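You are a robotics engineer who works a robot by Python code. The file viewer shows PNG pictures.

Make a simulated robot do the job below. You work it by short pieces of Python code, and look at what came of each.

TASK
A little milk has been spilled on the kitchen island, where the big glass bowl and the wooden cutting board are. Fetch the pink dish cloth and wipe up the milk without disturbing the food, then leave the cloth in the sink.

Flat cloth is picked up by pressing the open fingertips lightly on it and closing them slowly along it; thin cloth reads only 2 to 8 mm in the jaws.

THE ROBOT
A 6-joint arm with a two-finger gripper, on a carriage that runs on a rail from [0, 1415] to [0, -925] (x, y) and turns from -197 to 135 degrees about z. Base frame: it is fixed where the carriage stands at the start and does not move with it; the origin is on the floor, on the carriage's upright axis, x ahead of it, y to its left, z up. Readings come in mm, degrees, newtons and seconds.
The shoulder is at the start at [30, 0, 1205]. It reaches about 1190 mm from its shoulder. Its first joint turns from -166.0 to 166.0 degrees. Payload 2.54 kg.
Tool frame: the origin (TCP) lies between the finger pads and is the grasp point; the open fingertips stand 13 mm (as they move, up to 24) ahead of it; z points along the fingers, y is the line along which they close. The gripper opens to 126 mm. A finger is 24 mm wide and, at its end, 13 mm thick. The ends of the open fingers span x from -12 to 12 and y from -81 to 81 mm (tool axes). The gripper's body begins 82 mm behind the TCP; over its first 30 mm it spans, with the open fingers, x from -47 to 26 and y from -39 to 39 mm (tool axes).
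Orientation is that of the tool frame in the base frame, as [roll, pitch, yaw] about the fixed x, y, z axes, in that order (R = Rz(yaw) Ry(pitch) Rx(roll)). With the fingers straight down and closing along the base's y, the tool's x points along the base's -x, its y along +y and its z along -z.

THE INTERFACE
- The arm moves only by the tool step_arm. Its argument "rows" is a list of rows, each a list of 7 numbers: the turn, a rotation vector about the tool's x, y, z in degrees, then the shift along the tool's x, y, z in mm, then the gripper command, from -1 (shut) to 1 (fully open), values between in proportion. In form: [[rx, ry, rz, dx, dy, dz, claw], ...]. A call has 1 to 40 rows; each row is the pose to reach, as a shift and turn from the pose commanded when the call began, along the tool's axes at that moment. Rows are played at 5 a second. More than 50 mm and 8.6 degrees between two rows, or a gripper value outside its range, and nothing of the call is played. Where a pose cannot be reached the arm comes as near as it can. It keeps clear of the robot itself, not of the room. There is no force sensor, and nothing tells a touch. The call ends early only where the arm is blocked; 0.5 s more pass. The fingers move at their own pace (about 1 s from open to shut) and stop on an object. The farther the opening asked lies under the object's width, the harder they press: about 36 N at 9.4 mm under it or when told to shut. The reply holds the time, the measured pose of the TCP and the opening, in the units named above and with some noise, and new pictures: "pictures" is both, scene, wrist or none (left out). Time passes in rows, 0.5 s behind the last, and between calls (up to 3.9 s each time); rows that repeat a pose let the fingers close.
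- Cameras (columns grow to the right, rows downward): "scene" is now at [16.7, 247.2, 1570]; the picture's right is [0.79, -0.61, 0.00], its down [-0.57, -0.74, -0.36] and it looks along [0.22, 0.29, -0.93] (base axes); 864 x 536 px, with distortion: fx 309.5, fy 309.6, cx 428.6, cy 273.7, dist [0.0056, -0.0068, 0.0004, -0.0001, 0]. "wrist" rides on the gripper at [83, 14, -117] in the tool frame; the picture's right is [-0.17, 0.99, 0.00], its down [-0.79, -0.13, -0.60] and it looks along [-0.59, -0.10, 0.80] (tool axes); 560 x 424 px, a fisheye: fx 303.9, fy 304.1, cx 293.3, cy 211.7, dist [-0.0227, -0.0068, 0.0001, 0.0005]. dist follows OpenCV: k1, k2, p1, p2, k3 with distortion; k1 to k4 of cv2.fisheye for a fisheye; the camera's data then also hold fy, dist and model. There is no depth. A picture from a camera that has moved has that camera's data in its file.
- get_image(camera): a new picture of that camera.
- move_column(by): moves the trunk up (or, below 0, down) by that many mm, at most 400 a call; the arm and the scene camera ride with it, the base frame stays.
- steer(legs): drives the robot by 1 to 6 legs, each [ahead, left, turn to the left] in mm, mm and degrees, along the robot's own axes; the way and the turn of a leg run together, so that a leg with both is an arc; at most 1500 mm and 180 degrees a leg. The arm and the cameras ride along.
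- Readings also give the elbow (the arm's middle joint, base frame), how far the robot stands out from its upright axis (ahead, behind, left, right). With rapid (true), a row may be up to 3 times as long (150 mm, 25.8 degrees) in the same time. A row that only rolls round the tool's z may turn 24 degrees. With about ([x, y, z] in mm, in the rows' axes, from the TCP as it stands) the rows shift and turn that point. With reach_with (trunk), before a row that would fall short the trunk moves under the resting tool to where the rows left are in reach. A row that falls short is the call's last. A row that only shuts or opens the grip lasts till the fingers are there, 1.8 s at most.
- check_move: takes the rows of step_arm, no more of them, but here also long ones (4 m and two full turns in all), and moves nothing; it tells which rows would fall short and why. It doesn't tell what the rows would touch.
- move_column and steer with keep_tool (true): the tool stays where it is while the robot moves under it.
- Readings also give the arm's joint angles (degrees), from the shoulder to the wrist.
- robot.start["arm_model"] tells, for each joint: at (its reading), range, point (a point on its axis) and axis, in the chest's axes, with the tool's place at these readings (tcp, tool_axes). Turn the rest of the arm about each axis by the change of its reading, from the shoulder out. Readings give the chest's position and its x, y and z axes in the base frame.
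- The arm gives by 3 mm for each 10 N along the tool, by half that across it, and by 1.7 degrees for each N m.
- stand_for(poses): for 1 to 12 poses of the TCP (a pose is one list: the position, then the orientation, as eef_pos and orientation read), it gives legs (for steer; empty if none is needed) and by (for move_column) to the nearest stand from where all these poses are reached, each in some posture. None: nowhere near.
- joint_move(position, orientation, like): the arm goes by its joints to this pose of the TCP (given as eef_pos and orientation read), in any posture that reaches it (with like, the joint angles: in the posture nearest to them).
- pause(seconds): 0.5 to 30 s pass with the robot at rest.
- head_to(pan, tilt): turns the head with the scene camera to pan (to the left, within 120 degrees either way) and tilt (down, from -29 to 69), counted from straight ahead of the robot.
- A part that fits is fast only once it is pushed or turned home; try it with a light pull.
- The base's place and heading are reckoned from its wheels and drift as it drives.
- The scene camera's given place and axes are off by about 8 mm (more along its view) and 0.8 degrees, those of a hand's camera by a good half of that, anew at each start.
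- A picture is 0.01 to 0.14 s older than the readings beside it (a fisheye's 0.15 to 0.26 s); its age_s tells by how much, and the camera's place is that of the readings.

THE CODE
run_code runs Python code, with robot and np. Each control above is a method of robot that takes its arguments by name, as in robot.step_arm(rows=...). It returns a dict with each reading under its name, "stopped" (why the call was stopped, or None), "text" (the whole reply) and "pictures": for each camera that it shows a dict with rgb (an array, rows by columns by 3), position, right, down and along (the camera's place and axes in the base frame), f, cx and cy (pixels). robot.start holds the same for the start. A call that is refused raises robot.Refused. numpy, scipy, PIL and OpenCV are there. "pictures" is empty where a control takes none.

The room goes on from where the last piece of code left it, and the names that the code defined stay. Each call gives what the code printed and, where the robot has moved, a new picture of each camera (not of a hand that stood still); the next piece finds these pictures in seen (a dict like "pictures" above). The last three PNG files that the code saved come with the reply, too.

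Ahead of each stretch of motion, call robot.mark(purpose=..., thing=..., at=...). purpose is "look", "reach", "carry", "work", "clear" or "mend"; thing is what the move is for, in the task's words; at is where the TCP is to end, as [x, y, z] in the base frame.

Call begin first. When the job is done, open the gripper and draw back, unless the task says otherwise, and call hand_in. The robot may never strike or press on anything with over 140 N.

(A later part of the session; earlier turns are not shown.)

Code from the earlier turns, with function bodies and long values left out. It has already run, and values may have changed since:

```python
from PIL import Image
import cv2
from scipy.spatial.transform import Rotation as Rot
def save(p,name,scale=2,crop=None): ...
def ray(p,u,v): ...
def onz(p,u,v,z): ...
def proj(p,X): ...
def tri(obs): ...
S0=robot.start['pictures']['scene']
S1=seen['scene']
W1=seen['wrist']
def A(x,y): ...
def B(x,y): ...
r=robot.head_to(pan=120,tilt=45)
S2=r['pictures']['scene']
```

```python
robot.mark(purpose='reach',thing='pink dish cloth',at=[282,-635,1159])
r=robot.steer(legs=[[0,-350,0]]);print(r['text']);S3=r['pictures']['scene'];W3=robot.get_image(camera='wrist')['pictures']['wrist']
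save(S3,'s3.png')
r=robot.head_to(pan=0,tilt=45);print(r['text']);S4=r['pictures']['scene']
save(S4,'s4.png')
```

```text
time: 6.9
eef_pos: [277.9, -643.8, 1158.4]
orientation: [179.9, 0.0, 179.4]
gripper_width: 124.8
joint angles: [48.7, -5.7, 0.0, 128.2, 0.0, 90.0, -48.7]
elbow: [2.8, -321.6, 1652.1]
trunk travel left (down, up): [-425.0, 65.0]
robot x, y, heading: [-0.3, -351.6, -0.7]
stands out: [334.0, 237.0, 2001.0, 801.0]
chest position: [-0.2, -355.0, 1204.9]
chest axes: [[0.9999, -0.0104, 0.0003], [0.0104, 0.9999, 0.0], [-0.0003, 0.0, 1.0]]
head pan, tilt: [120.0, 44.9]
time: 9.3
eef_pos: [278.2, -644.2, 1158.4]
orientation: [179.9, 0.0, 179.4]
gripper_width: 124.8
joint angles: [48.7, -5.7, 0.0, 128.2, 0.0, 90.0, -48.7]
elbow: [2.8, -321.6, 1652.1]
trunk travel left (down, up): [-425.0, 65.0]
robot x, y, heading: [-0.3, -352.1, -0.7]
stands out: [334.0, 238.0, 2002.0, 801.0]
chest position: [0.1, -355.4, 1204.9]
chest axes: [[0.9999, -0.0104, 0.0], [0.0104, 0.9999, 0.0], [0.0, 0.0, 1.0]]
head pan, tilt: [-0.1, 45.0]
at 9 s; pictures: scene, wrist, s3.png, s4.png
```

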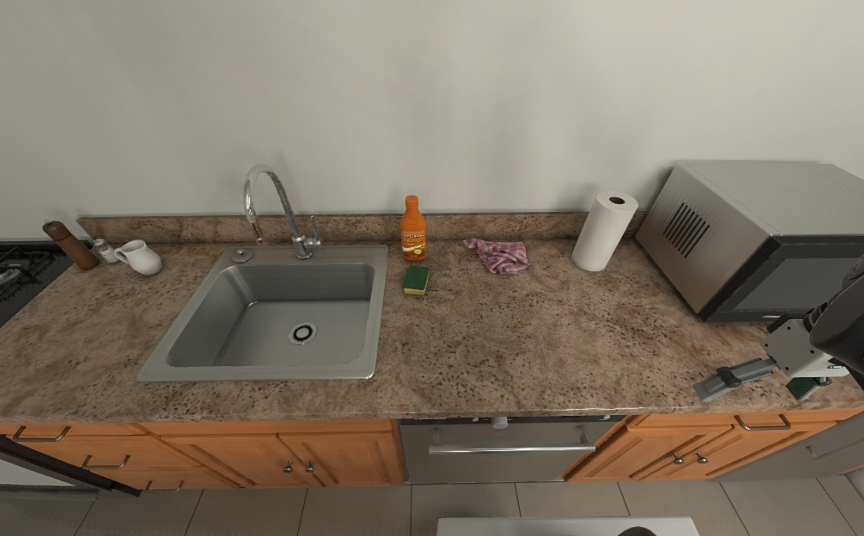

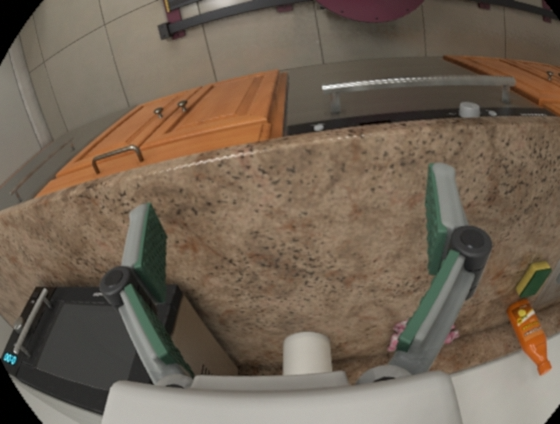

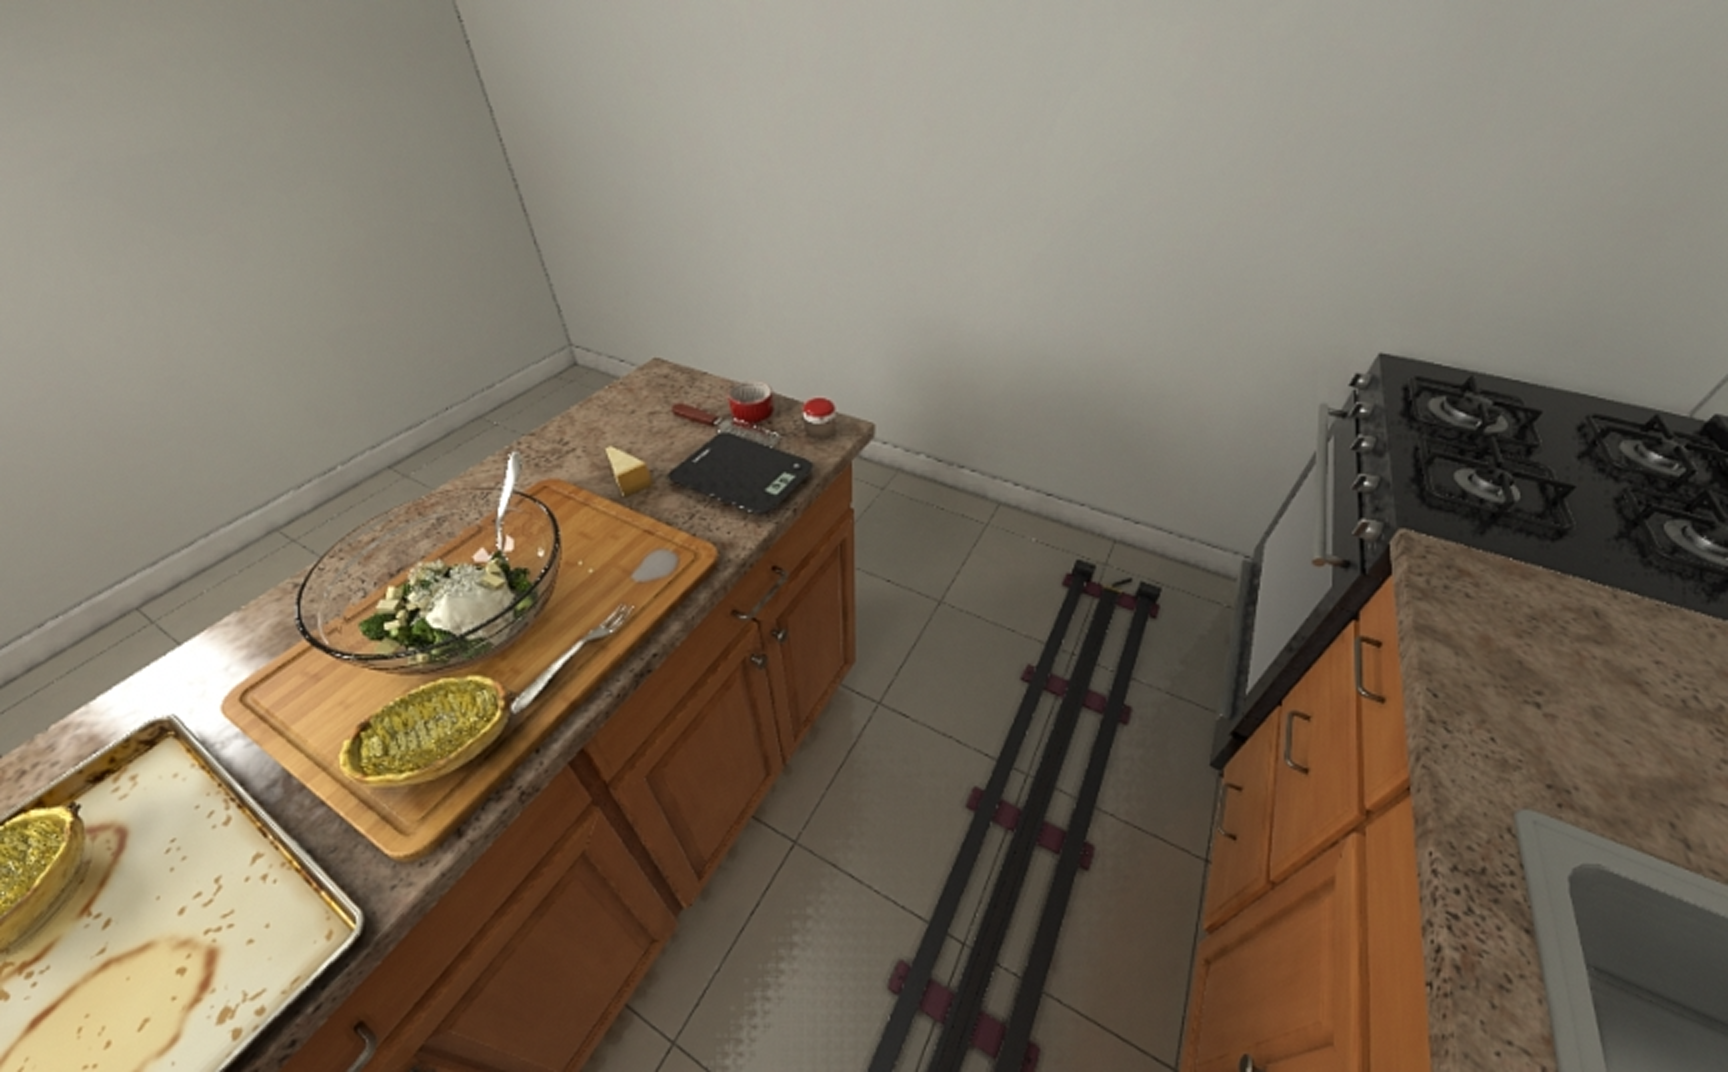

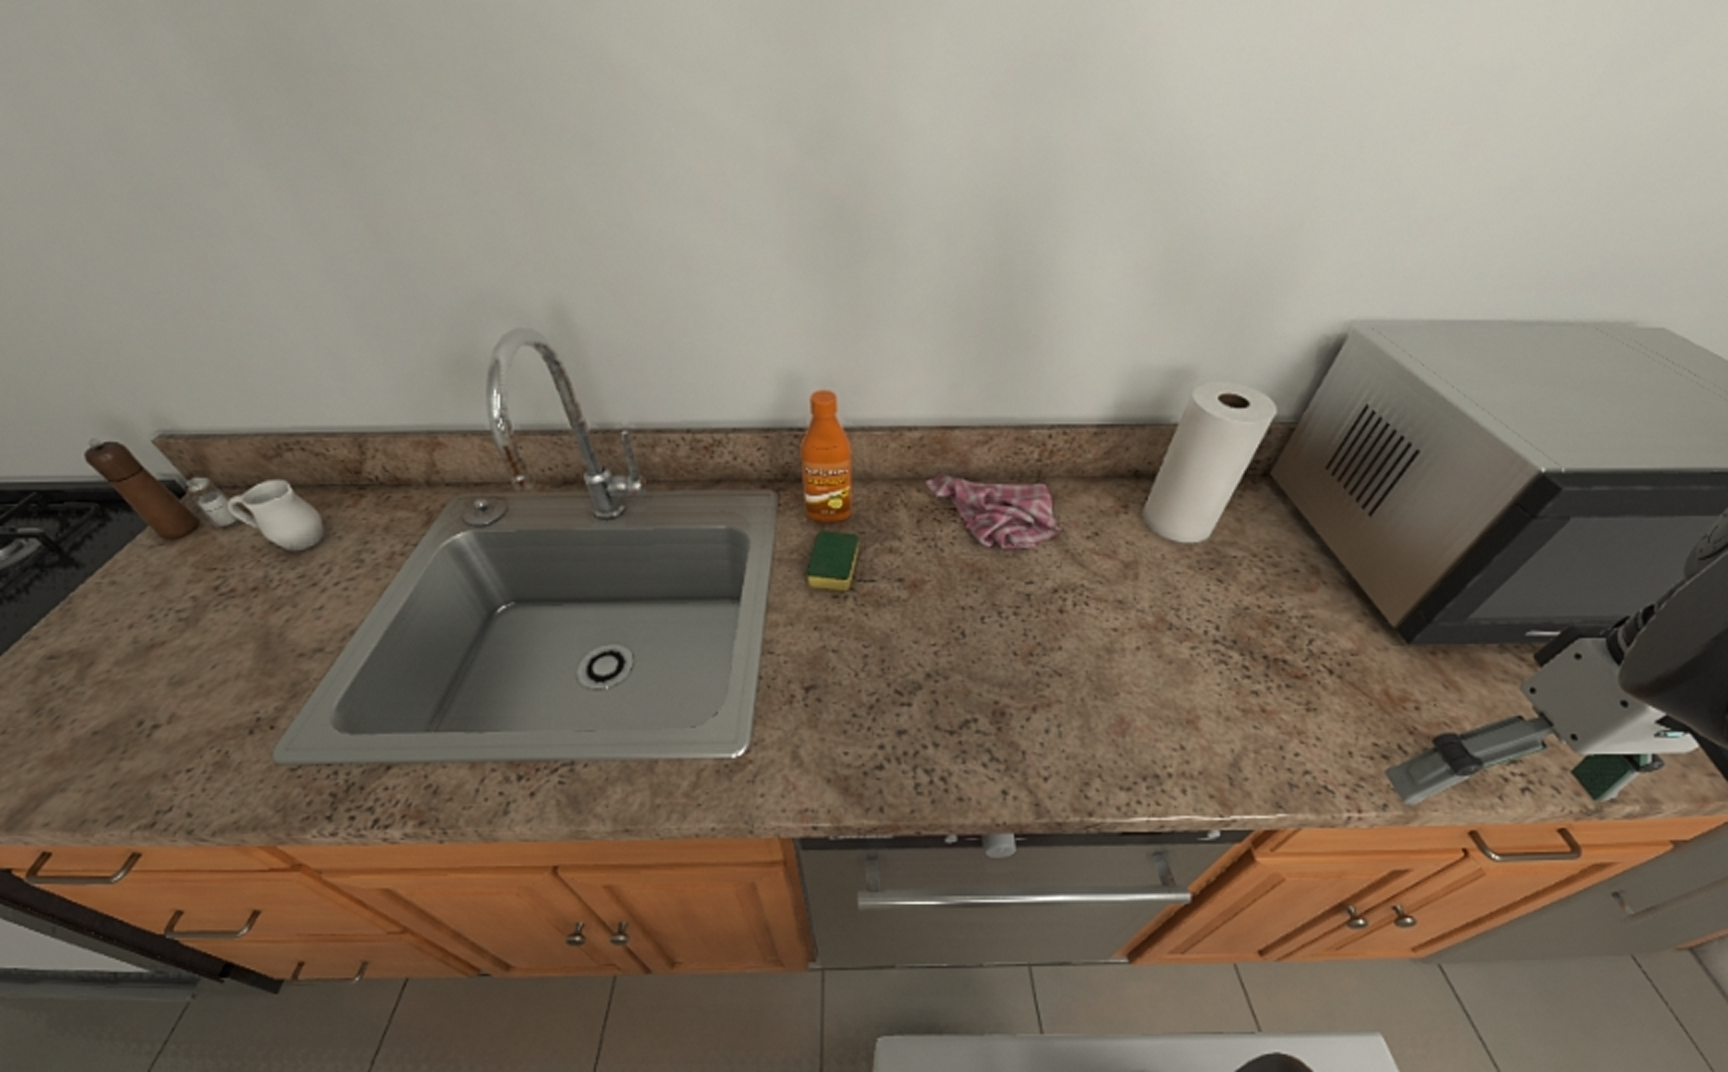

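```python
W4=seen['wrist']
from scipy.optimize import least_squares
def ortho(p,z,xr,yr,res=2.0):
    xs=np.arange(xr[0],xr[1],res);ys=np.arange(yr[0],yr[1],res)
    X,Y=np.meshgrid(xs,ys,indexing='ij')
    uv=proj(p,np.stack([X.ravel(),Y.ravel(),np.full(X.size,z)],1)).astype(np.float32)
    return cv2.remap(p['rgb'],uv[:,0].reshape(X.shape),uv[:,1].reshape(X.shape),cv2.INTER_CUBIC)
def hp(im,s=6):
    g=cv2.cvtColor(im,cv2.COLOR_RGB2GRAY).astype(np.float32)
    return cv2.GaussianBlur(g,(0,0),0.8)-cv2.GaussianBlur(g,(0,0),s)
def match(pa,pb,z,xr,yr,res=2.0,h=16,sr=22,step=14,th=0.6,pad=50):
    xr2=(xr[0]-pad*res,xr[1]+pad*res);yr2=(yr[0]-pad*res,yr[1]+pad*res)
    a=hp(ortho(pa,z,xr2,yr2,res));b=hp(ortho(pb,z,xr2,yr2,res));out=[]
    for i in range(pad,a.shape[0]-pad,step):
        for j in range(pad,a.shape[1]-pad,step):
            t=a[i-h:i+h+1,j-h:j+h+1]
            if t.std()<1.0: continue
            m=cv2.matchTemplate(b[i-h-sr:i+h+sr+1,j-h-sr:j+h+sr+1],t,cv2.TM_CCOEFF_NORMED)
            k,l=np.unravel_index(m.argmax(),m.shape)
            if m[k,l]<th or k in(0,2*sr) or l in (0,2*sr): continue
            dk=.5*(m[k-1,l]-m[k+1,l])/(m[k-1,l]-2*m[k,l]+m[k+1,l]);dl=.5*(m[k,l-1]-m[k,l+1])/(m[k,l-1]-2*m[k,l]+m[k,l+1])
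            Xa=np.array([xr2[0]+i*res,yr2[0]+j*res,z]);Xb=Xa+[(k+dk-sr)*res,(l+dl-sr)*res,0]
            out.append(np.r_[proj(pa,Xa)[0],proj(pb,Xb)[0],Xa[:2],(Xb-Xa)[:2],m[k,l]])
    return np.array(out)
M={}
P={'S0':S0,'S1':S1,'S2':S2,'S3':S3,'S4':S4,'W1':W1,'W4':W4}
for a,b,xr,yr in [('S4','S1',(370,740),(-600,-60)),('S4','W4',(370,740),(-800,-200)),('S1','W1',(370,740),(-600,-60)),('W1','W4',(370,740),(-700,-200)),('S0','S1',(370,700),(600,850)),('S0','S4',(370,650),(-250,-60)),('S0','S1',(370,650),(-250,-60)),('S2','S0',(370,550),(600,850)),('S3','S0',(370,550),(600,850))]:
    m=match(P[a],P[b],905,xr,yr);M[(a,b,xr,yr)]=m
    print(a,b,len(m),np.median(m[:,6:8],0) if len(m) else None, m[:,6:8].std(0) if len(m) else None)
Image.fromarray(np.hstack([ortho(p,905,(300,1000),(-800,0),1.5) for p in (S4,W4,W1)])[::-1,::-1]).save('o.png')
```

```text
S4 S1 249 [0.4 8.3] [0.4 1.6]
S4 W4 230 [27.2 -8.7] [6.3 9.1]
S1 W1 200 [ 30.4 -17.9] [6.5 8.2]
W1 W4 119 [ 1.7 12.7] [0.7 7.8]
S0 S1 108 [-4.2 13.7] [0.8 0.9]
S0 S4 70 [-12.7  10.3] [1.3 1.2]
S0 S1 70 [-12.  18.] [1.3 1.2]
S2 S0 40 [-21.6  -7.9] [1.2 0.8]
S3 S0 63 [-17.3  -1.5] [0.9 0.9]
at 9 s; pictures: o.png
```

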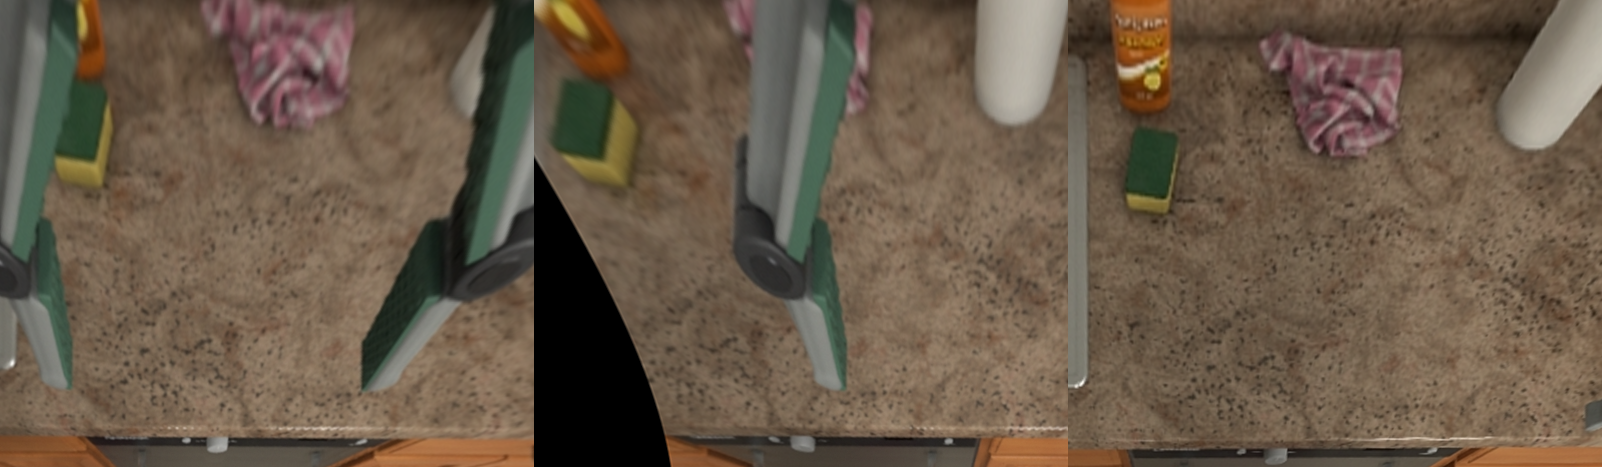

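```python
def rays(p,uv):
    K=np.array([[p['f'],0,p['cx']],[0,p['fy'],p['cy']],[0,0,1]])
    pt=np.ascontiguousarray(uv,float)[None]
    n=(cv2.fisheye.undistortPoints(pt,K,np.array(p['dist'])) if p['model']=='fisheye' else cv2.undistortPoints(pt,K,np.array(p['dist']))).reshape(-1,2)
    return np.c_[n,np.ones(len(n))]
def corr(p,e,b=None,piv=(0,0,0)):
    R=np.stack([p['right'],p['down'],p['along']],1)
    U,_,Vt=np.linalg.svd(R);R=U@Vt
    o=np.array(p['position'])+R@e[3:6];R=R@Rot.from_rotvec(np.radians(e[:3])).as_matrix()
    if b is not None:
        Q=Rot.from_rotvec([0,0,np.radians(b[2])]).as_matrix();o=Q@(o-piv)+piv+[b[0],b[1],0];R=Q@R
    q=dict(p);q.update(position=o,right=R[:,0],down=R[:,1],along=R[:,2]);return q
def hit(q,n,z):
    d=n@np.stack([q['right'],q['down'],q['along']]);o=q['position'];return o+d*((z-o[2])/d[:,2:3])
stand={'S0':0,'S1':0,'S2':0,'W1':0,'S3':1,'S4':1,'W4':1}
pivs={1:np.array([0,-352.,0])}
def fit(M,planes=None,npl=1,z0=[905],verbose=True):
    names=sorted({k[0] for k in M}|{k[1] for k in M});ns=max(stand[n] for n in names)
    D=[(k[0],k[1],rays(P[k[0]],m[:,:2]),rays(P[k[1]],m[:,2:4]),(planes or {}).get(k,0)) for k,m in M.items() if len(m)]
    def cams(x):
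        C={}
        for i,n in enumerate(names):
            e=(x[0:6] if n[0]=='S' else x[6:12])+x[12+npl+3*ns+6*i:12+npl+3*ns+6*i+6]
            s=stand[n];C[n]=corr(P[n],e,None if s==0 else x[12+npl+3*(s-1):12+npl+3*s],pivs.get(s,np.zeros(3)))
        return C
    sig=np.r_[[.5]*3,4,4,8,[.3]*3,3,3,4,[100]*npl,np.tile([2,6,.4],ns),np.tile([.07]*3+[.6]*3,len(names))]
    x0=np.zeros(len(sig));x0[12:12+npl]=z0
    def f(x):
        C=cams(x);r=[]
        for a,b,na,nb,pl in D:
            d=(hit(C[a],na,x[12+pl])-hit(C[b],nb,x[12+pl]))[:,:2].ravel()/1.0
            r.append(np.sign(d)*np.sqrt(2*np.log1p(d*d/1.0)*.5)*.5)
        return np.concatenate(r+[(x-x0)/sig])
    def f1(x):
        C=cams(x);r=[]
        for a,b,na,nb,pl in D:
            d=(hit(C[a],na,x[12+pl])-hit(C[b],nb,x[12+pl]))[:,:2].ravel()
            r.append(np.sign(d)*np.sqrt(2*(np.sqrt(1+d*d)-1))*.5)
        return np.concatenate(r+[(x-x0)/sig])
    s=least_squares(f1,x0,x_scale=sig);s=least_squares(f,s.x,x_scale=sig)
    x=s.x;sd=np.sqrt(np.diag(np.linalg.inv(s.jac.T@s.jac)));C=cams(x)
    with np.printoptions(precision=2):
        print('scene',x[:6],sd[:6]);print('wrist',x[6:12],sd[6:12]);print('z',x[12:12+npl],sd[12:12+npl]);print('base',x[12+npl:12+npl+3*ns])
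        if verbose:
          for a,b,na,nb,pl in D:
            d=(hit(C[a],na,x[12+pl])-hit(C[b],nb,x[12+pl]))[:,:2];print(a,b,len(d),np.median(abs(d),0))
    return x,C
x,C=fit(M)
```

```text
scene [ 0.78  0.2   0.37 -1.37 -8.48 -3.51] [0.06 0.1  0.11 0.85 1.61 1.79]
wrist [-0.05  0.37 -0.22  2.81 -3.    3.7 ] [0.07 0.11 0.12 2.36 1.62 2.89]
z [914.98] [4.02]
base [-0.53  2.41 -0.  ]
S4 S1 249 [0.08 0.09]
S4 W4 230 [0.22 0.21]
S1 W1 200 [0.22 0.22]
W1 W4 119 [0.1  0.17]
S0 S1 108 [0.14 0.07]
S0 S4 70 [0.1  0.08]
S0 S1 70 [0.12 0.1 ]
S2 S0 40 [0.11 0.17]
S3 S0 63 [0.1  0.11]
at 9 s; pictures: none, as the robot has not moved
```

```python
def cur(p,x=None,s=None):
    # corrected camera in the present odometry frame
    x=XC if x is None else x
    return corr(p,x[:6] if p['model']!='fisheye' else x[6:12])
XC=x
def gridmap(p,z,xr,yr,res=0.5,g=50):
    im=np.ascontiguousarray(ortho(p,z,xr,yr,res)[::-1,::-1]);H,Wd=im.shape[:2]
    for xx in np.arange(np.ceil(xr[0]/g)*g,xr[1],g):
        v=int(H-1-(xx-xr[0])/res);cv2.line(im,(0,v),(12,v),(0,255,255),1);cv2.putText(im,str(int(xx)),(14,v+4),0,.4,(0,255,255),1)
        for yy in np.arange(np.ceil(yr[0]/g)*g,yr[1],g):
            u=int(Wd-1-(yy-yr[0])/res);cv2.circle(im,(u,v),1,(0,255,255),-1)
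    for yy in np.arange(np.ceil(yr[0]/g)*g,yr[1],g):
        u=int(Wd-1-(yy-yr[0])/res);cv2.putText(im,str(int(yy)),(u-15,H-5),0,.4,(0,255,255),1)
    return im
Image.fromarray(np.hstack([gridmap(cur(p),925,(700,1000),(-560,-240)) for p in (S4,W1)])).save('o.png')
def RM(o): return Rot.from_euler('xyz',o,degrees=True)
def mkrows(p0,R0,poses):
    rows=[]
    for p,R,g in poses:
        rows.append([*np.degrees((R0.inv()*R).as_rotvec()),*R0.inv().apply(np.array(p)-p0),g])
    return [[float(v) for v in r] for r in rows]
from scipy.spatial.transform import Slerp
def seg(a,b,n,ease=True):
    (p0,R0,g0),(p1,R1,g1)=a,b;sl=Slerp([0,1],Rot.concatenate([R0,R1]));out=[]
    for i in range(1,n+1):
        t=i/n
        if ease: t=0.5*t+0.5*(3*t*t-2*t**3)
        out.append((np.array(p0)+(np.array(p1)-p0)*t,sl(t),g0+(g1-g0)*t))
    return out
def go(poses,start,pictures='both'):
    r=robot.step_arm(rows=mkrows(np.array(start[0]),start[1],poses),pictures=pictures)
    print({k:r[k] for k in ('time','eef_pos','orientation','gripper_width','joint angles','stopped')});return r
def here(r,g): return (np.array(r['eef_pos']),RM(r['orientation']),g)
st=here(r,1)
DOWN=RM([180,0,180])
for tgt in ([830,-405,1050],[845,-405,925]):
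    print(robot.check_move(rows=mkrows(st[0],st[1],[(tgt,DOWN,1)]))['text'])
```

```text
every row is in reach
every row is in reach
at 9 s; pictures: scene, wrist, o.png
```

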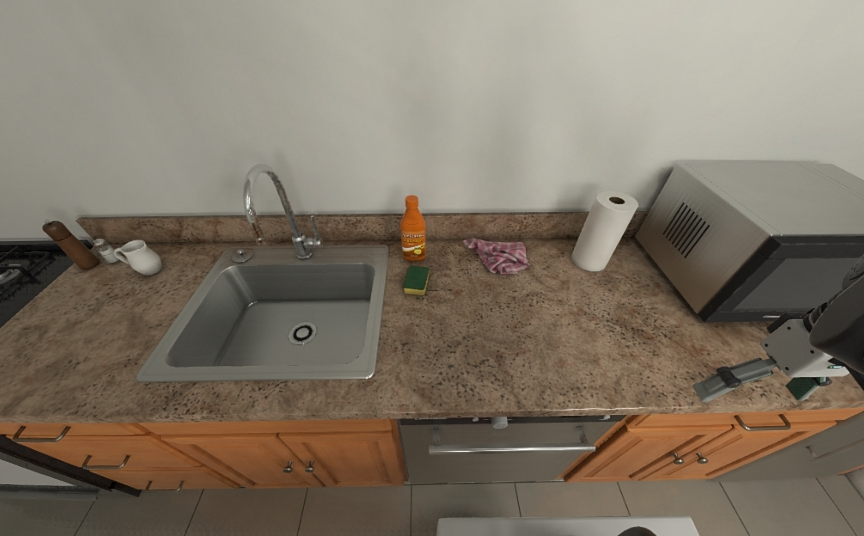

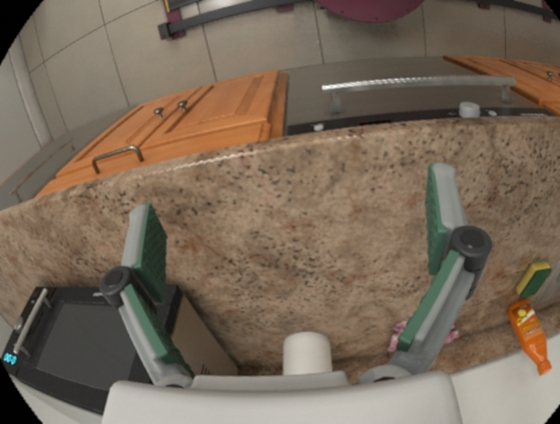

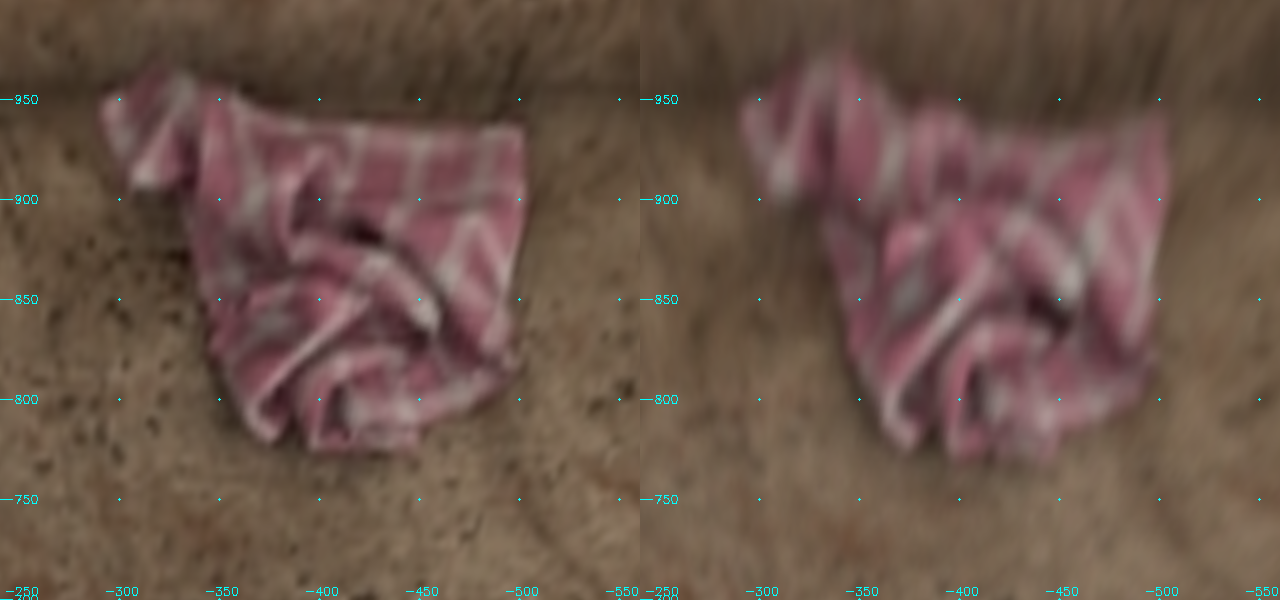

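```python
robot.mark(purpose='reach',thing='pink dish cloth',at=[835,-415,1020])
mid=(np.array([620,-470,1130.]),DOWN,1)
tgt=(np.array([835,-415,1020.]),DOWN,1)
def bez(pts,n):
    pts=[np.array(p,float) for p in pts]
    def ev(t):
        q=pts
        while len(q)>1: q=[a+(b-a)*t for a,b in zip(q,q[1:])]
        return q[0]
    T=np.linspace(0,1,200);Q=np.array([ev(t) for t in T]);L=np.r_[0,np.cumsum(np.linalg.norm(np.diff(Q,axis=0),axis=1))]
    out=[]
    for i in range(1,n+1):
        t=i/n;t=0.5*t+0.5*(3*t*t-2*t**3)
        out.append((ev(np.interp(t*L[-1],L,T)),t))
    return out
def curve(a,ctrl,b,n):
    sl=Slerp([0,1],Rot.concatenate([a[1],b[1]]))
    return [(p,sl(min(t,1)),a[2]+(b[2]-a[2])*t) for p,t in bez([a[0],*ctrl,b[0]],n)]
r=go(curve(st,[[740,-420,1140]],tgt,18),st);cmd=tgt
W5=robot.get_image(camera='wrist')['pictures']['wrist'];S5=r['pictures']['scene'];save(W5,'w.png',2);print(r['text'])
```

```text
{'time': 13.4, 'eef_pos': [834.0, -415.6, 1021.5], 'orientation': [-179.7, 0.0, 179.9], 'gripper_width': 124.5, 'joint angles': [3.5, 52.7, 0.0, 121.9, -0.3, 90.0, -4.0], 'stopped': None}
time: 13.4
eef_pos: [834.0, -415.6, 1021.5]
orientation: [-179.7, 0.0, 179.9]
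gripper_width: 124.5
joint angles: [3.5, 52.7, 0.0, 121.9, -0.3, 90.0, -4.0]
elbow: [385.6, -378.8, 1477.2]
joints allow a turn about the tool's z of: [170.0, -160.0]
trunk travel left (down, up): [-425.0, 65.0]
robot x, y, heading: [-0.3, -352.1, -0.7]
stands out: [882.0, 238.0, 2002.0, 801.0]
chest position: [0.2, -355.4, 1204.9]
chest axes: [[0.9999, -0.0104, -0.0001], [0.0104, 0.9999, 0.0], [0.0001, 0.0, 1.0]]
head pan, tilt: [-0.1, 45.0]
at 13 s; pictures: scene, wrist, w.png
```

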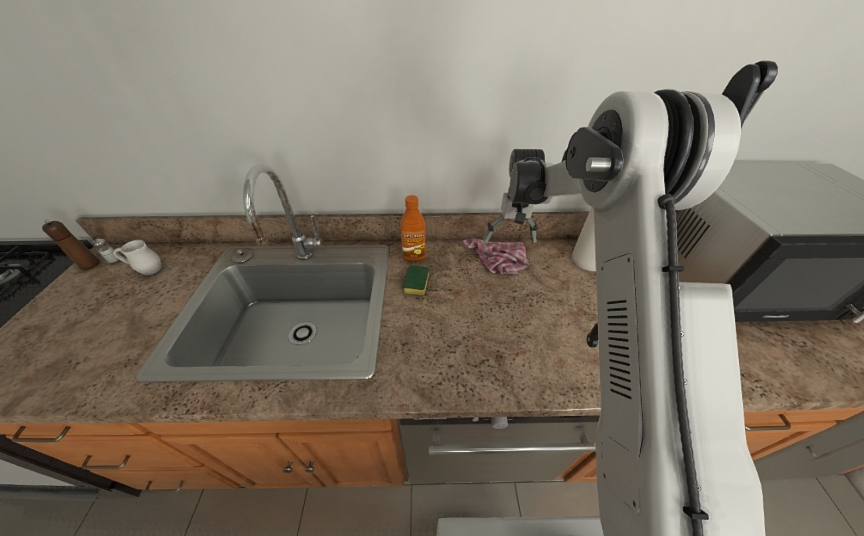

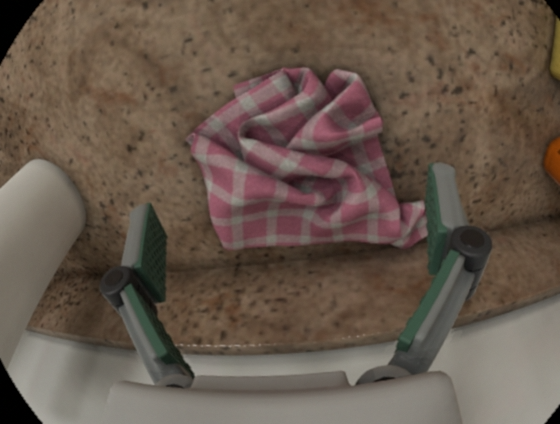

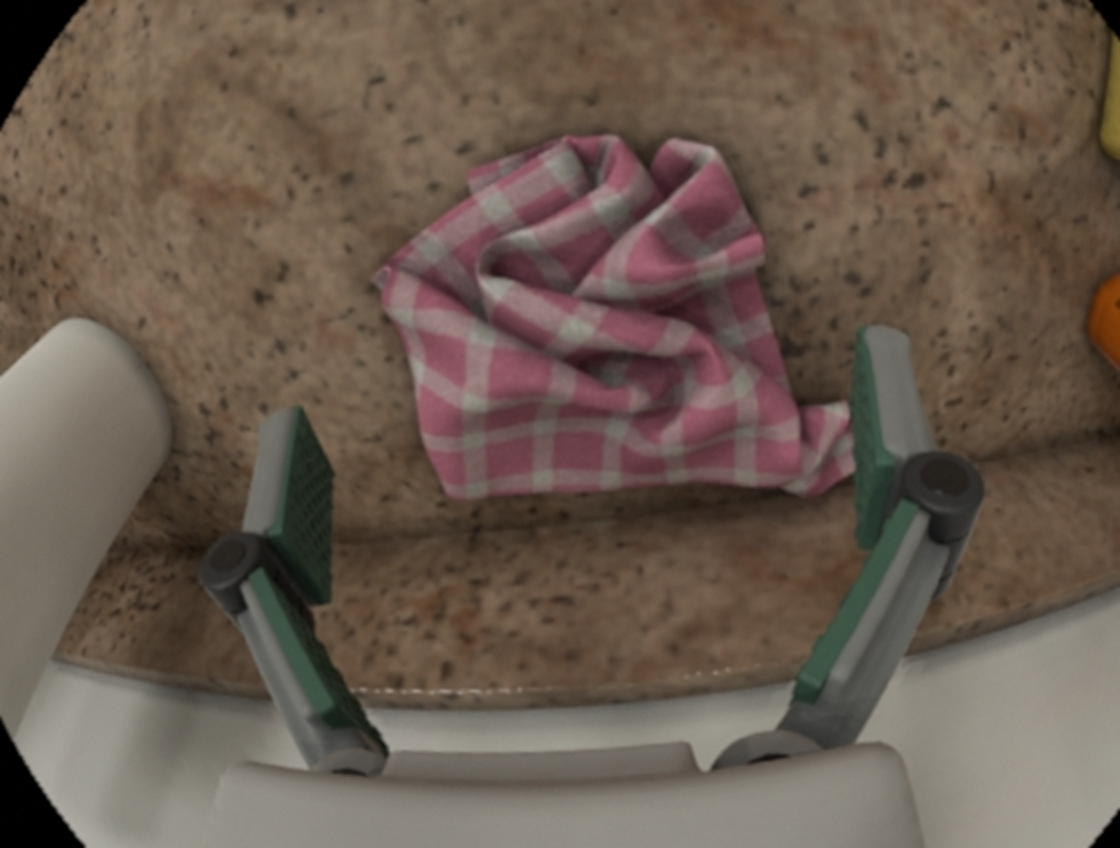

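```python
P['W5']=W5;stand['W5']=1
for a,b,xr,yr in [('W5','S4',(670,750),(-600,-230)),('W5','S4',(750,900),(-620,-535)),('W5','S4',(750,860),(-300,-200)),('W5','W4',(670,750),(-600,-400)),('W5','W1',(670,750),(-560,-230))]:
    m=match(C.get(a,cur(P[a])) if False else cur(P[a]),cur(P[b]),915,xr,yr,step=10,sr=10,th=0.55)
    M[(a,b,xr,yr)]=m
    print(a,b,len(m),np.median(m[:,6:8],0) if len(m) else None, m[:,6:8].std(0) if len(m) else None)
x,C=fit(M);XC=x
Image.fromarray(gridmap(cur(W5),922,(720,980),(-560,-260),res=.3)).save('o.png')
```

```text
W5 S4 8 [-8.1 -7.5] [1.  0.9]
W5 S4 33 [-5.9 -7.7] [1.1 0.7]
W5 S4 22 [-6.   0.6] [0.6 0.7]
W5 W4 8 [-7.7 -8.5] [0.9 0.9]
W5 W1 4 [-5.6 -6.3] [1.  0.8]
scene [ 0.75  0.16  0.3  -2.16 -9.84 -2.74] [0.06 0.07 0.08 0.81 1.53 1.77]
wrist [ 0.03  0.41 -0.33 -2.27 -0.93  8.53] [0.07 0.08 0.08 1.26 1.47 2.1 ]
z [905.72] [2.43]
base [ 0.14 -2.54  0.01]
S4 S1 249 [0.08 0.09]
S4 W4 230 [0.24 0.25]
S1 W1 200 [0.23 0.23]
W1 W4 119 [0.12 0.12]
S0 S1 108 [0.12 0.08]
S0 S4 70 [0.08 0.08]
S0 S1 70 [0.11 0.1 ]
S2 S0 40 [0.12 0.15]
S3 S0 63 [0.13 0.14]
W5 S4 8 [0.35 0.34]
W5 S4 33 [0.16 0.27]
W5 S4 22 [0.16 0.66]
W5 W4 8 [0.42 0.63]
W5 W1 4 [1.15 0.47]
at 13 s; pictures: o.png
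```

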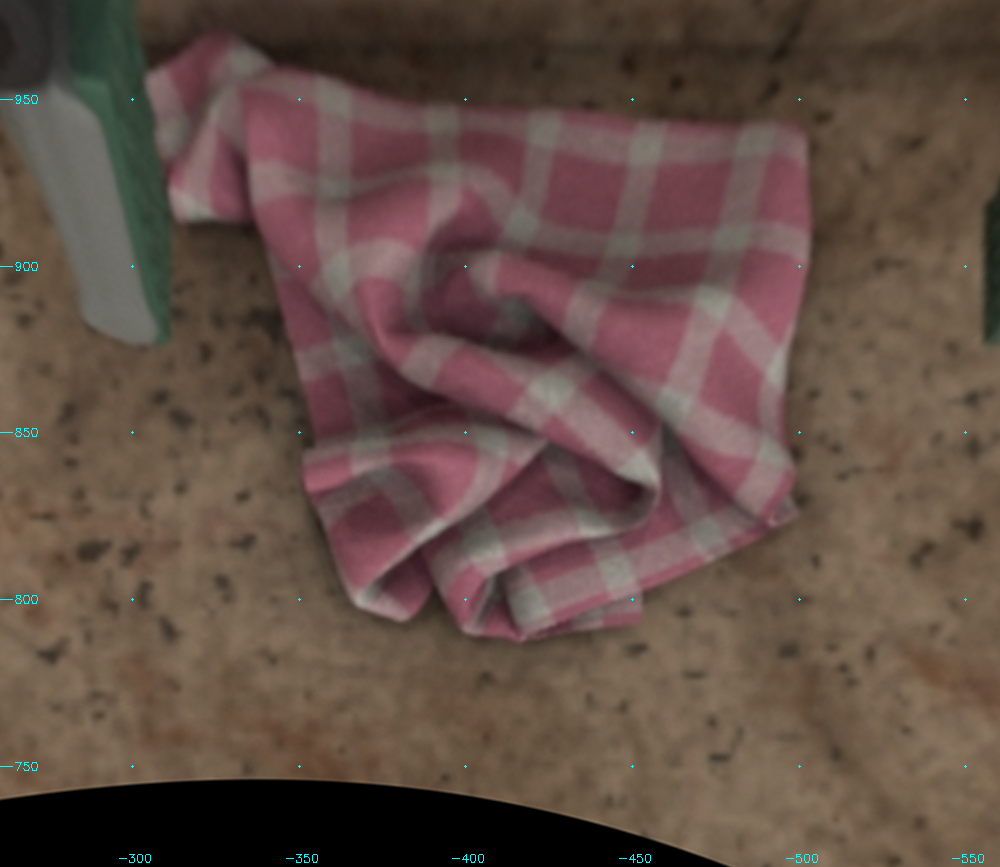

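```python
rr=r
def toolpts(r,pts): return np.array(r['eef_pos'])+RM(r['orientation']).apply(pts)
w=124.6/2
pts=np.array([[12,w,13],[-12,w,13],[12,w+13,13],[12,-w,13],[-12,-w,13],[12,-w-13,13]])
X=toolpts(r,pts)
print(proj(W5,X),proj(cur(W5),X))
def overlay(p,crop,sc,sets):
    im=cv2.resize(p['rgb'][crop[1]:crop[3],crop[0]:crop[2]],None,fx=sc,fy=sc,interpolation=cv2.INTER_CUBIC)
    for uv,col in sets:
        for u,v in uv: cv2.circle(im,(int((u-crop[0]+.5)*sc),int((v-crop[1]+.5)*sc)),3,col,-1)
    return im
sets=[(proj(W5,X),(255,0,0)),(proj(cur(W5),X),(0,255,255))]
Image.fromarray(np.hstack([overlay(W5,(115,190,185,310),8,sets),overlay(W5,(410,155,480,275),8,sets)])).save('a.png')
sets=[(proj(S5,X),(255,0,0)),(proj(cur(S5),X),(0,255,255))]
Image.fromarray(overlay(S5,(470,195,550,255),14,sets)).save('b.png')
X4=toolpts({'eef_pos':[278.2,-644.2,1158.4],'orientation':[179.9,0,179.4]},pts)
sets=[(proj(S4,X4),(255,0,0)),(proj(cur(S4),X4),(0,255,255))]
Image.fromarray(overlay(S4,(680,345,840,415),9,sets)).save('c.png')
```

```text
[[411.7 156.1]
 [410.  195.7]
 [434.9 153.7]
 [173.7 191.8]
 [189.2 226.2]
 [154.  195.6]] [[420.9 156.2]
 [417.9 197.7]
 [444.7 153.9]
 [169.4 191.9]
 [185.6 228.2]
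 [148.7 195.8]]
at 13 s; pictures: a.png, b.png, c.png
```

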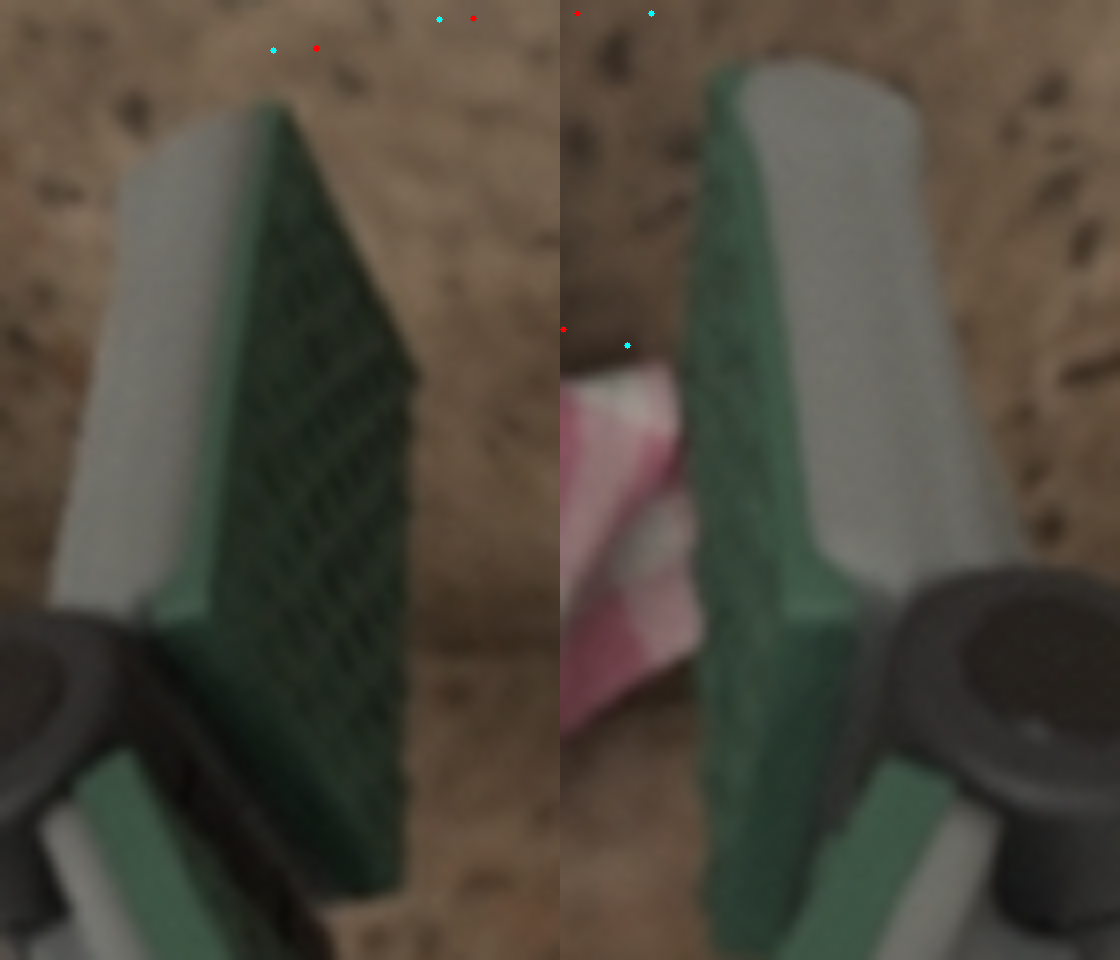

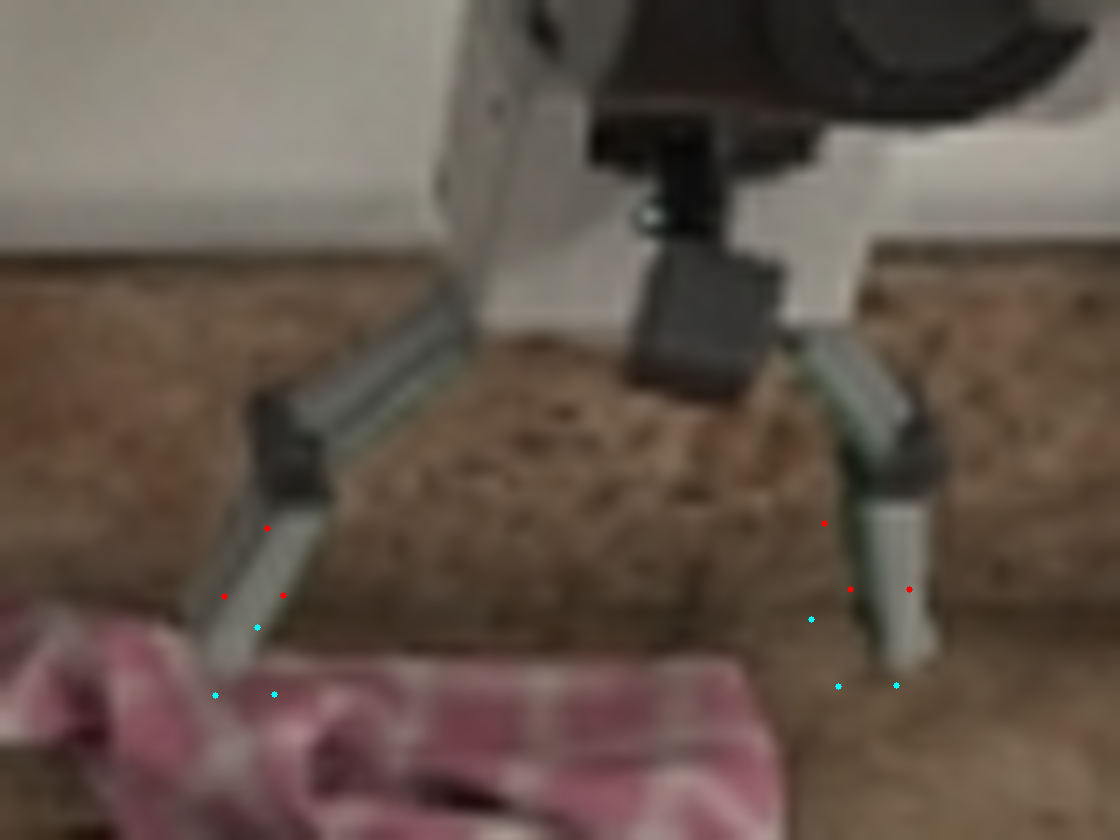

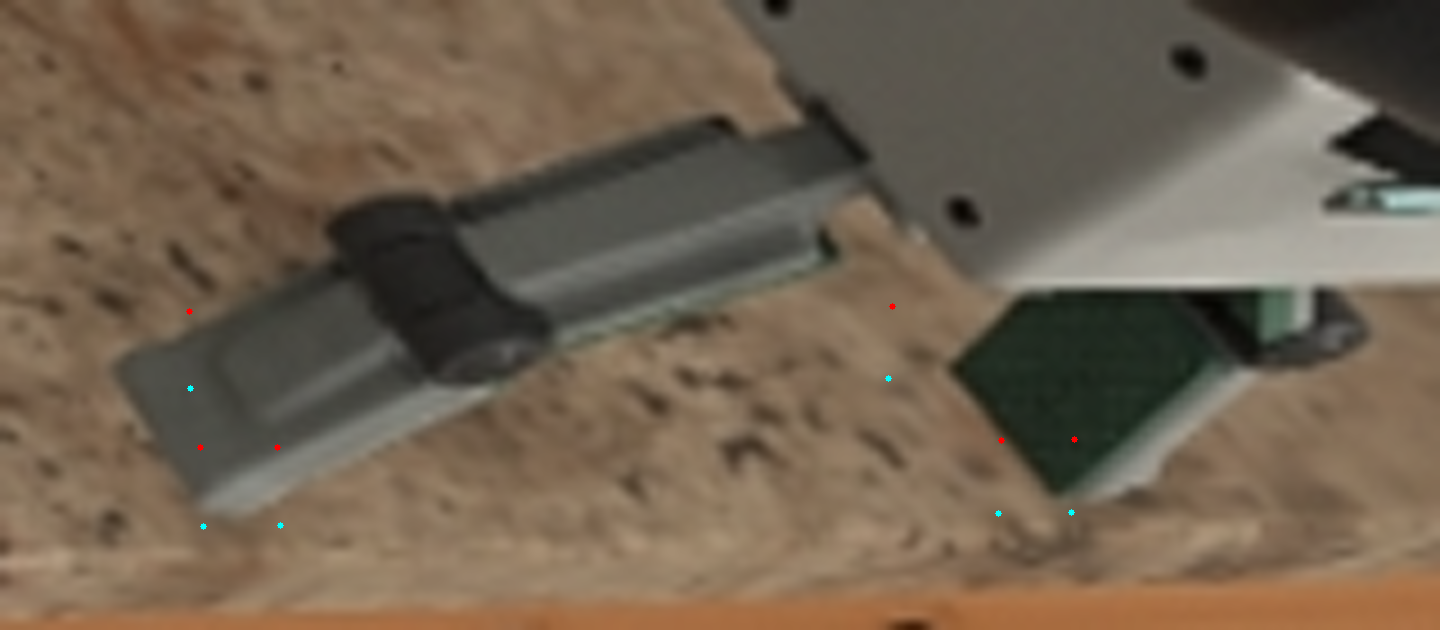

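```python
r4={'eef_pos':[278.2,-644.2,1158.4],'orientation':[179.9,0,179.4]};r5=rr
# (picture, reading, signx, signy, outer?, u, v, sigma)
TIP=[('W5',r5,1,-1,0,149.75,202.4,1),('W5',r5,-1,-1,0,166.9,236.75,1),('W5',r5,1,1,0,428.5,163.3,1),('W5',r5,-1,1,0,424.9,202.6,3),
('S4',r4,1,-1,0,797.3,399.7,.7),('S4',r4,-1,-1,0,785.3,385.4,.7),('S4',r4,1,1,1,702.1,401.4,1.5),('S4',r4,-1,1,1,692.1,385.6,1.5),
('S5',r5,1,-1,0,532.9,242.2,.7),('S5',r5,1,1,0,486.6,242.7,.7)]
P['S5']=S5;stand['S5']=1
M[('S5','S4',0,0)]=match(S5,S4,912,(400,700),(-400,-60),step=25,sr=5)
def fit(M,planes=None,z0=[910],verbose=False):
    npl=len(z0)
    names=sorted({k[0] for k in M}|{k[1] for k in M});ns=max(stand[n] for n in names)
    D=[(k[0],k[1],rays(P[k[0]],m[:,:2]),rays(P[k[1]],m[:,2:4]),(planes or {}).get(k,0)) for k,m in M.items() if len(m)]
    o=12+npl+3*ns
    def cams(x,base=True):
        C={}
        for i,n in enumerate(names):
            e=(x[0:6] if n[0]=='S' else x[6:12])+x[o+6*i:o+6*i+6]
            s=stand[n];C[n]=corr(P[n],e,None if s==0 or not base else x[12+npl+3*(s-1):12+npl+3*s],pivs.get(s,np.zeros(3)))
        return C
    sig=np.r_[[.5]*3,5,5,8,[.3]*3,3,3,4,[100]*npl,np.tile([2,6,.4],ns),np.tile([.12]*3+[.8]*3,len(names)),.5,2,1,1.5]
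    x0=np.zeros(len(sig));x0[12:12+npl]=z0;x0[-4:]=[11.7,70,13,80.5]
    def f(x,rob):
        C=cams(x);r=[]
        for a,b,na,nb,pl in D:
            d=(hit(C[a],na,x[12+pl])-hit(C[b],nb,x[12+pl]))[:,:2].ravel()
            r.append(np.sign(d)*(np.sqrt(np.log1p(d*d)) if rob else np.sqrt(2*(np.sqrt(1+d*d)-1)))*.5)
        C0=cams(x,False)
        for n,rd,sx,sy,ou,u,v,sg in TIP:
            X=toolpts(rd,[[sx*x[-4],sy*(x[-1] if ou else x[-3]),x[-2]-(2 if ou else 0)]])
            r.append((proj(C0[n],X)[0]-[u,v])/sg)
        return np.concatenate(r+[(x-x0)/sig])
    s=least_squares(f,x0,x_scale=sig,args=(0,));s=least_squares(f,s.x,x_scale=sig,args=(1,))
    x=s.x;sd=np.sqrt(np.diag(np.linalg.inv(s.jac.T@s.jac)));C=cams(x)
    with np.printoptions(precision=2):
        print('scene',x[:6],sd[:6]);print('wrist',x[6:12],sd[6:12]);print('z',x[12:12+npl],sd[12:12+npl]);print('base',x[12+npl:o],'tip',x[-4:])
        print('tipres',s.fun[-len(x)-2*len(TIP):-len(x)])
        for i,n in enumerate(names): print(n,x[o+6*i:o+6*i+6])
        if verbose:
          for a,b,na,nb,pl in D:
            d=(hit(C[a],na,x[12+pl])-hit(C[b],nb,x[12+pl]))[:,:2];print(a,b,len(d),np.median(abs(d),0))
    return x,C
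x,C=fit(M,verbose=True);XC=x
```

```text
scene [ 0.76  0.06  0.2  -3.11 -7.05 -1.41] [0.07 0.07 0.08 0.84 1.23 1.24]
wrist [ 0.06  0.43 -0.42  1.   -4.22  8.39] [0.09 0.1  0.09 0.76 0.83 1.53]
z [904.9] [1.66]
base [ 0.23 -1.55 -0.02] tip [11.79 70.86 12.13 80.1 ]
tipres [ 0.89 -0.44  0.35 -0.96  0.6   0.07  0.11  0.2   0.79  0.29  0.41 -0.26
 -0.36 -0.46 -0.05  0.06  0.25 -0.04  0.83  0.16]
S0 [ 0.02 -0.02  0.03  0.22 -0.2   1.  ]
S1 [-0.04  0.06  0.03  0.12  0.23 -0.65]
S2 [ 0.08 -0.06 -0.04 -0.04 -0.17  0.22]
S3 [ 0.07 -0.06 -0.02 -0.01 -0.19  0.19]
S4 [-0.05  0.05 -0.01 -0.42  0.02 -0.65]
S5 [-0.04  0.03  0.02  0.05  0.12 -0.13]
W1 [ 0.02  0.11  0.06 -0.46 -0.43  1.11]
W4 [-0.07 -0.01 -0.03 -0.03 -0.05  1.34]
W5 [ 0.06 -0.03 -0.1   0.56  0.17 -2.11]
S4 S1 249 [0.08 0.09]
S4 W4 230 [0.22 0.26]
S1 W1 200 [0.23 0.26]
W1 W4 119 [0.13 0.13]
S0 S1 108 [0.09 0.13]
S0 S4 70 [0.14 0.08]
S0 S1 70 [0.15 0.1 ]
S2 S0 40 [0.1  0.15]
S3 S0 63 [0.14 0.15]
W5 S4 8 [0.36 0.42]
W5 S4 33 [0.14 0.34]
W5 S4 22 [0.15 0.45]
W5 W4 8 [0.32 0.77]
W5 W1 4 [1.15 0.49]
S5 S4 42 [0.03 0.07]
at 13 s; pictures: none, as the robot has not moved
```

```python
robot.mark(purpose='reach',thing='pink dish cloth',at=[862,-424,920])
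tgt=(np.array([863,-423,919.]),DOWN,1)
r=go(curve(cmd,[[863,-423,985]],tgt,8),cmd);cmd=tgt
W6=robot.get_image(camera='wrist')['pictures']['wrist'];S6=r['pictures']['scene'];r6=r;save(W6,'w.png',2);save(S6,'a.png',10,(450,200,560,290))
```

```text
{'time': 15.3, 'eef_pos': [862.6, -422.2, 923.1], 'orientation': [-180.0, 0.2, 179.8], 'gripper_width': 124.7, 'joint angles': [4.0, 63.8, 0.0, 126.1, 0.0, 89.8, -4.4], 'stopped': None}
at 15 s; pictures: scene, wrist, w.png, a.png
```

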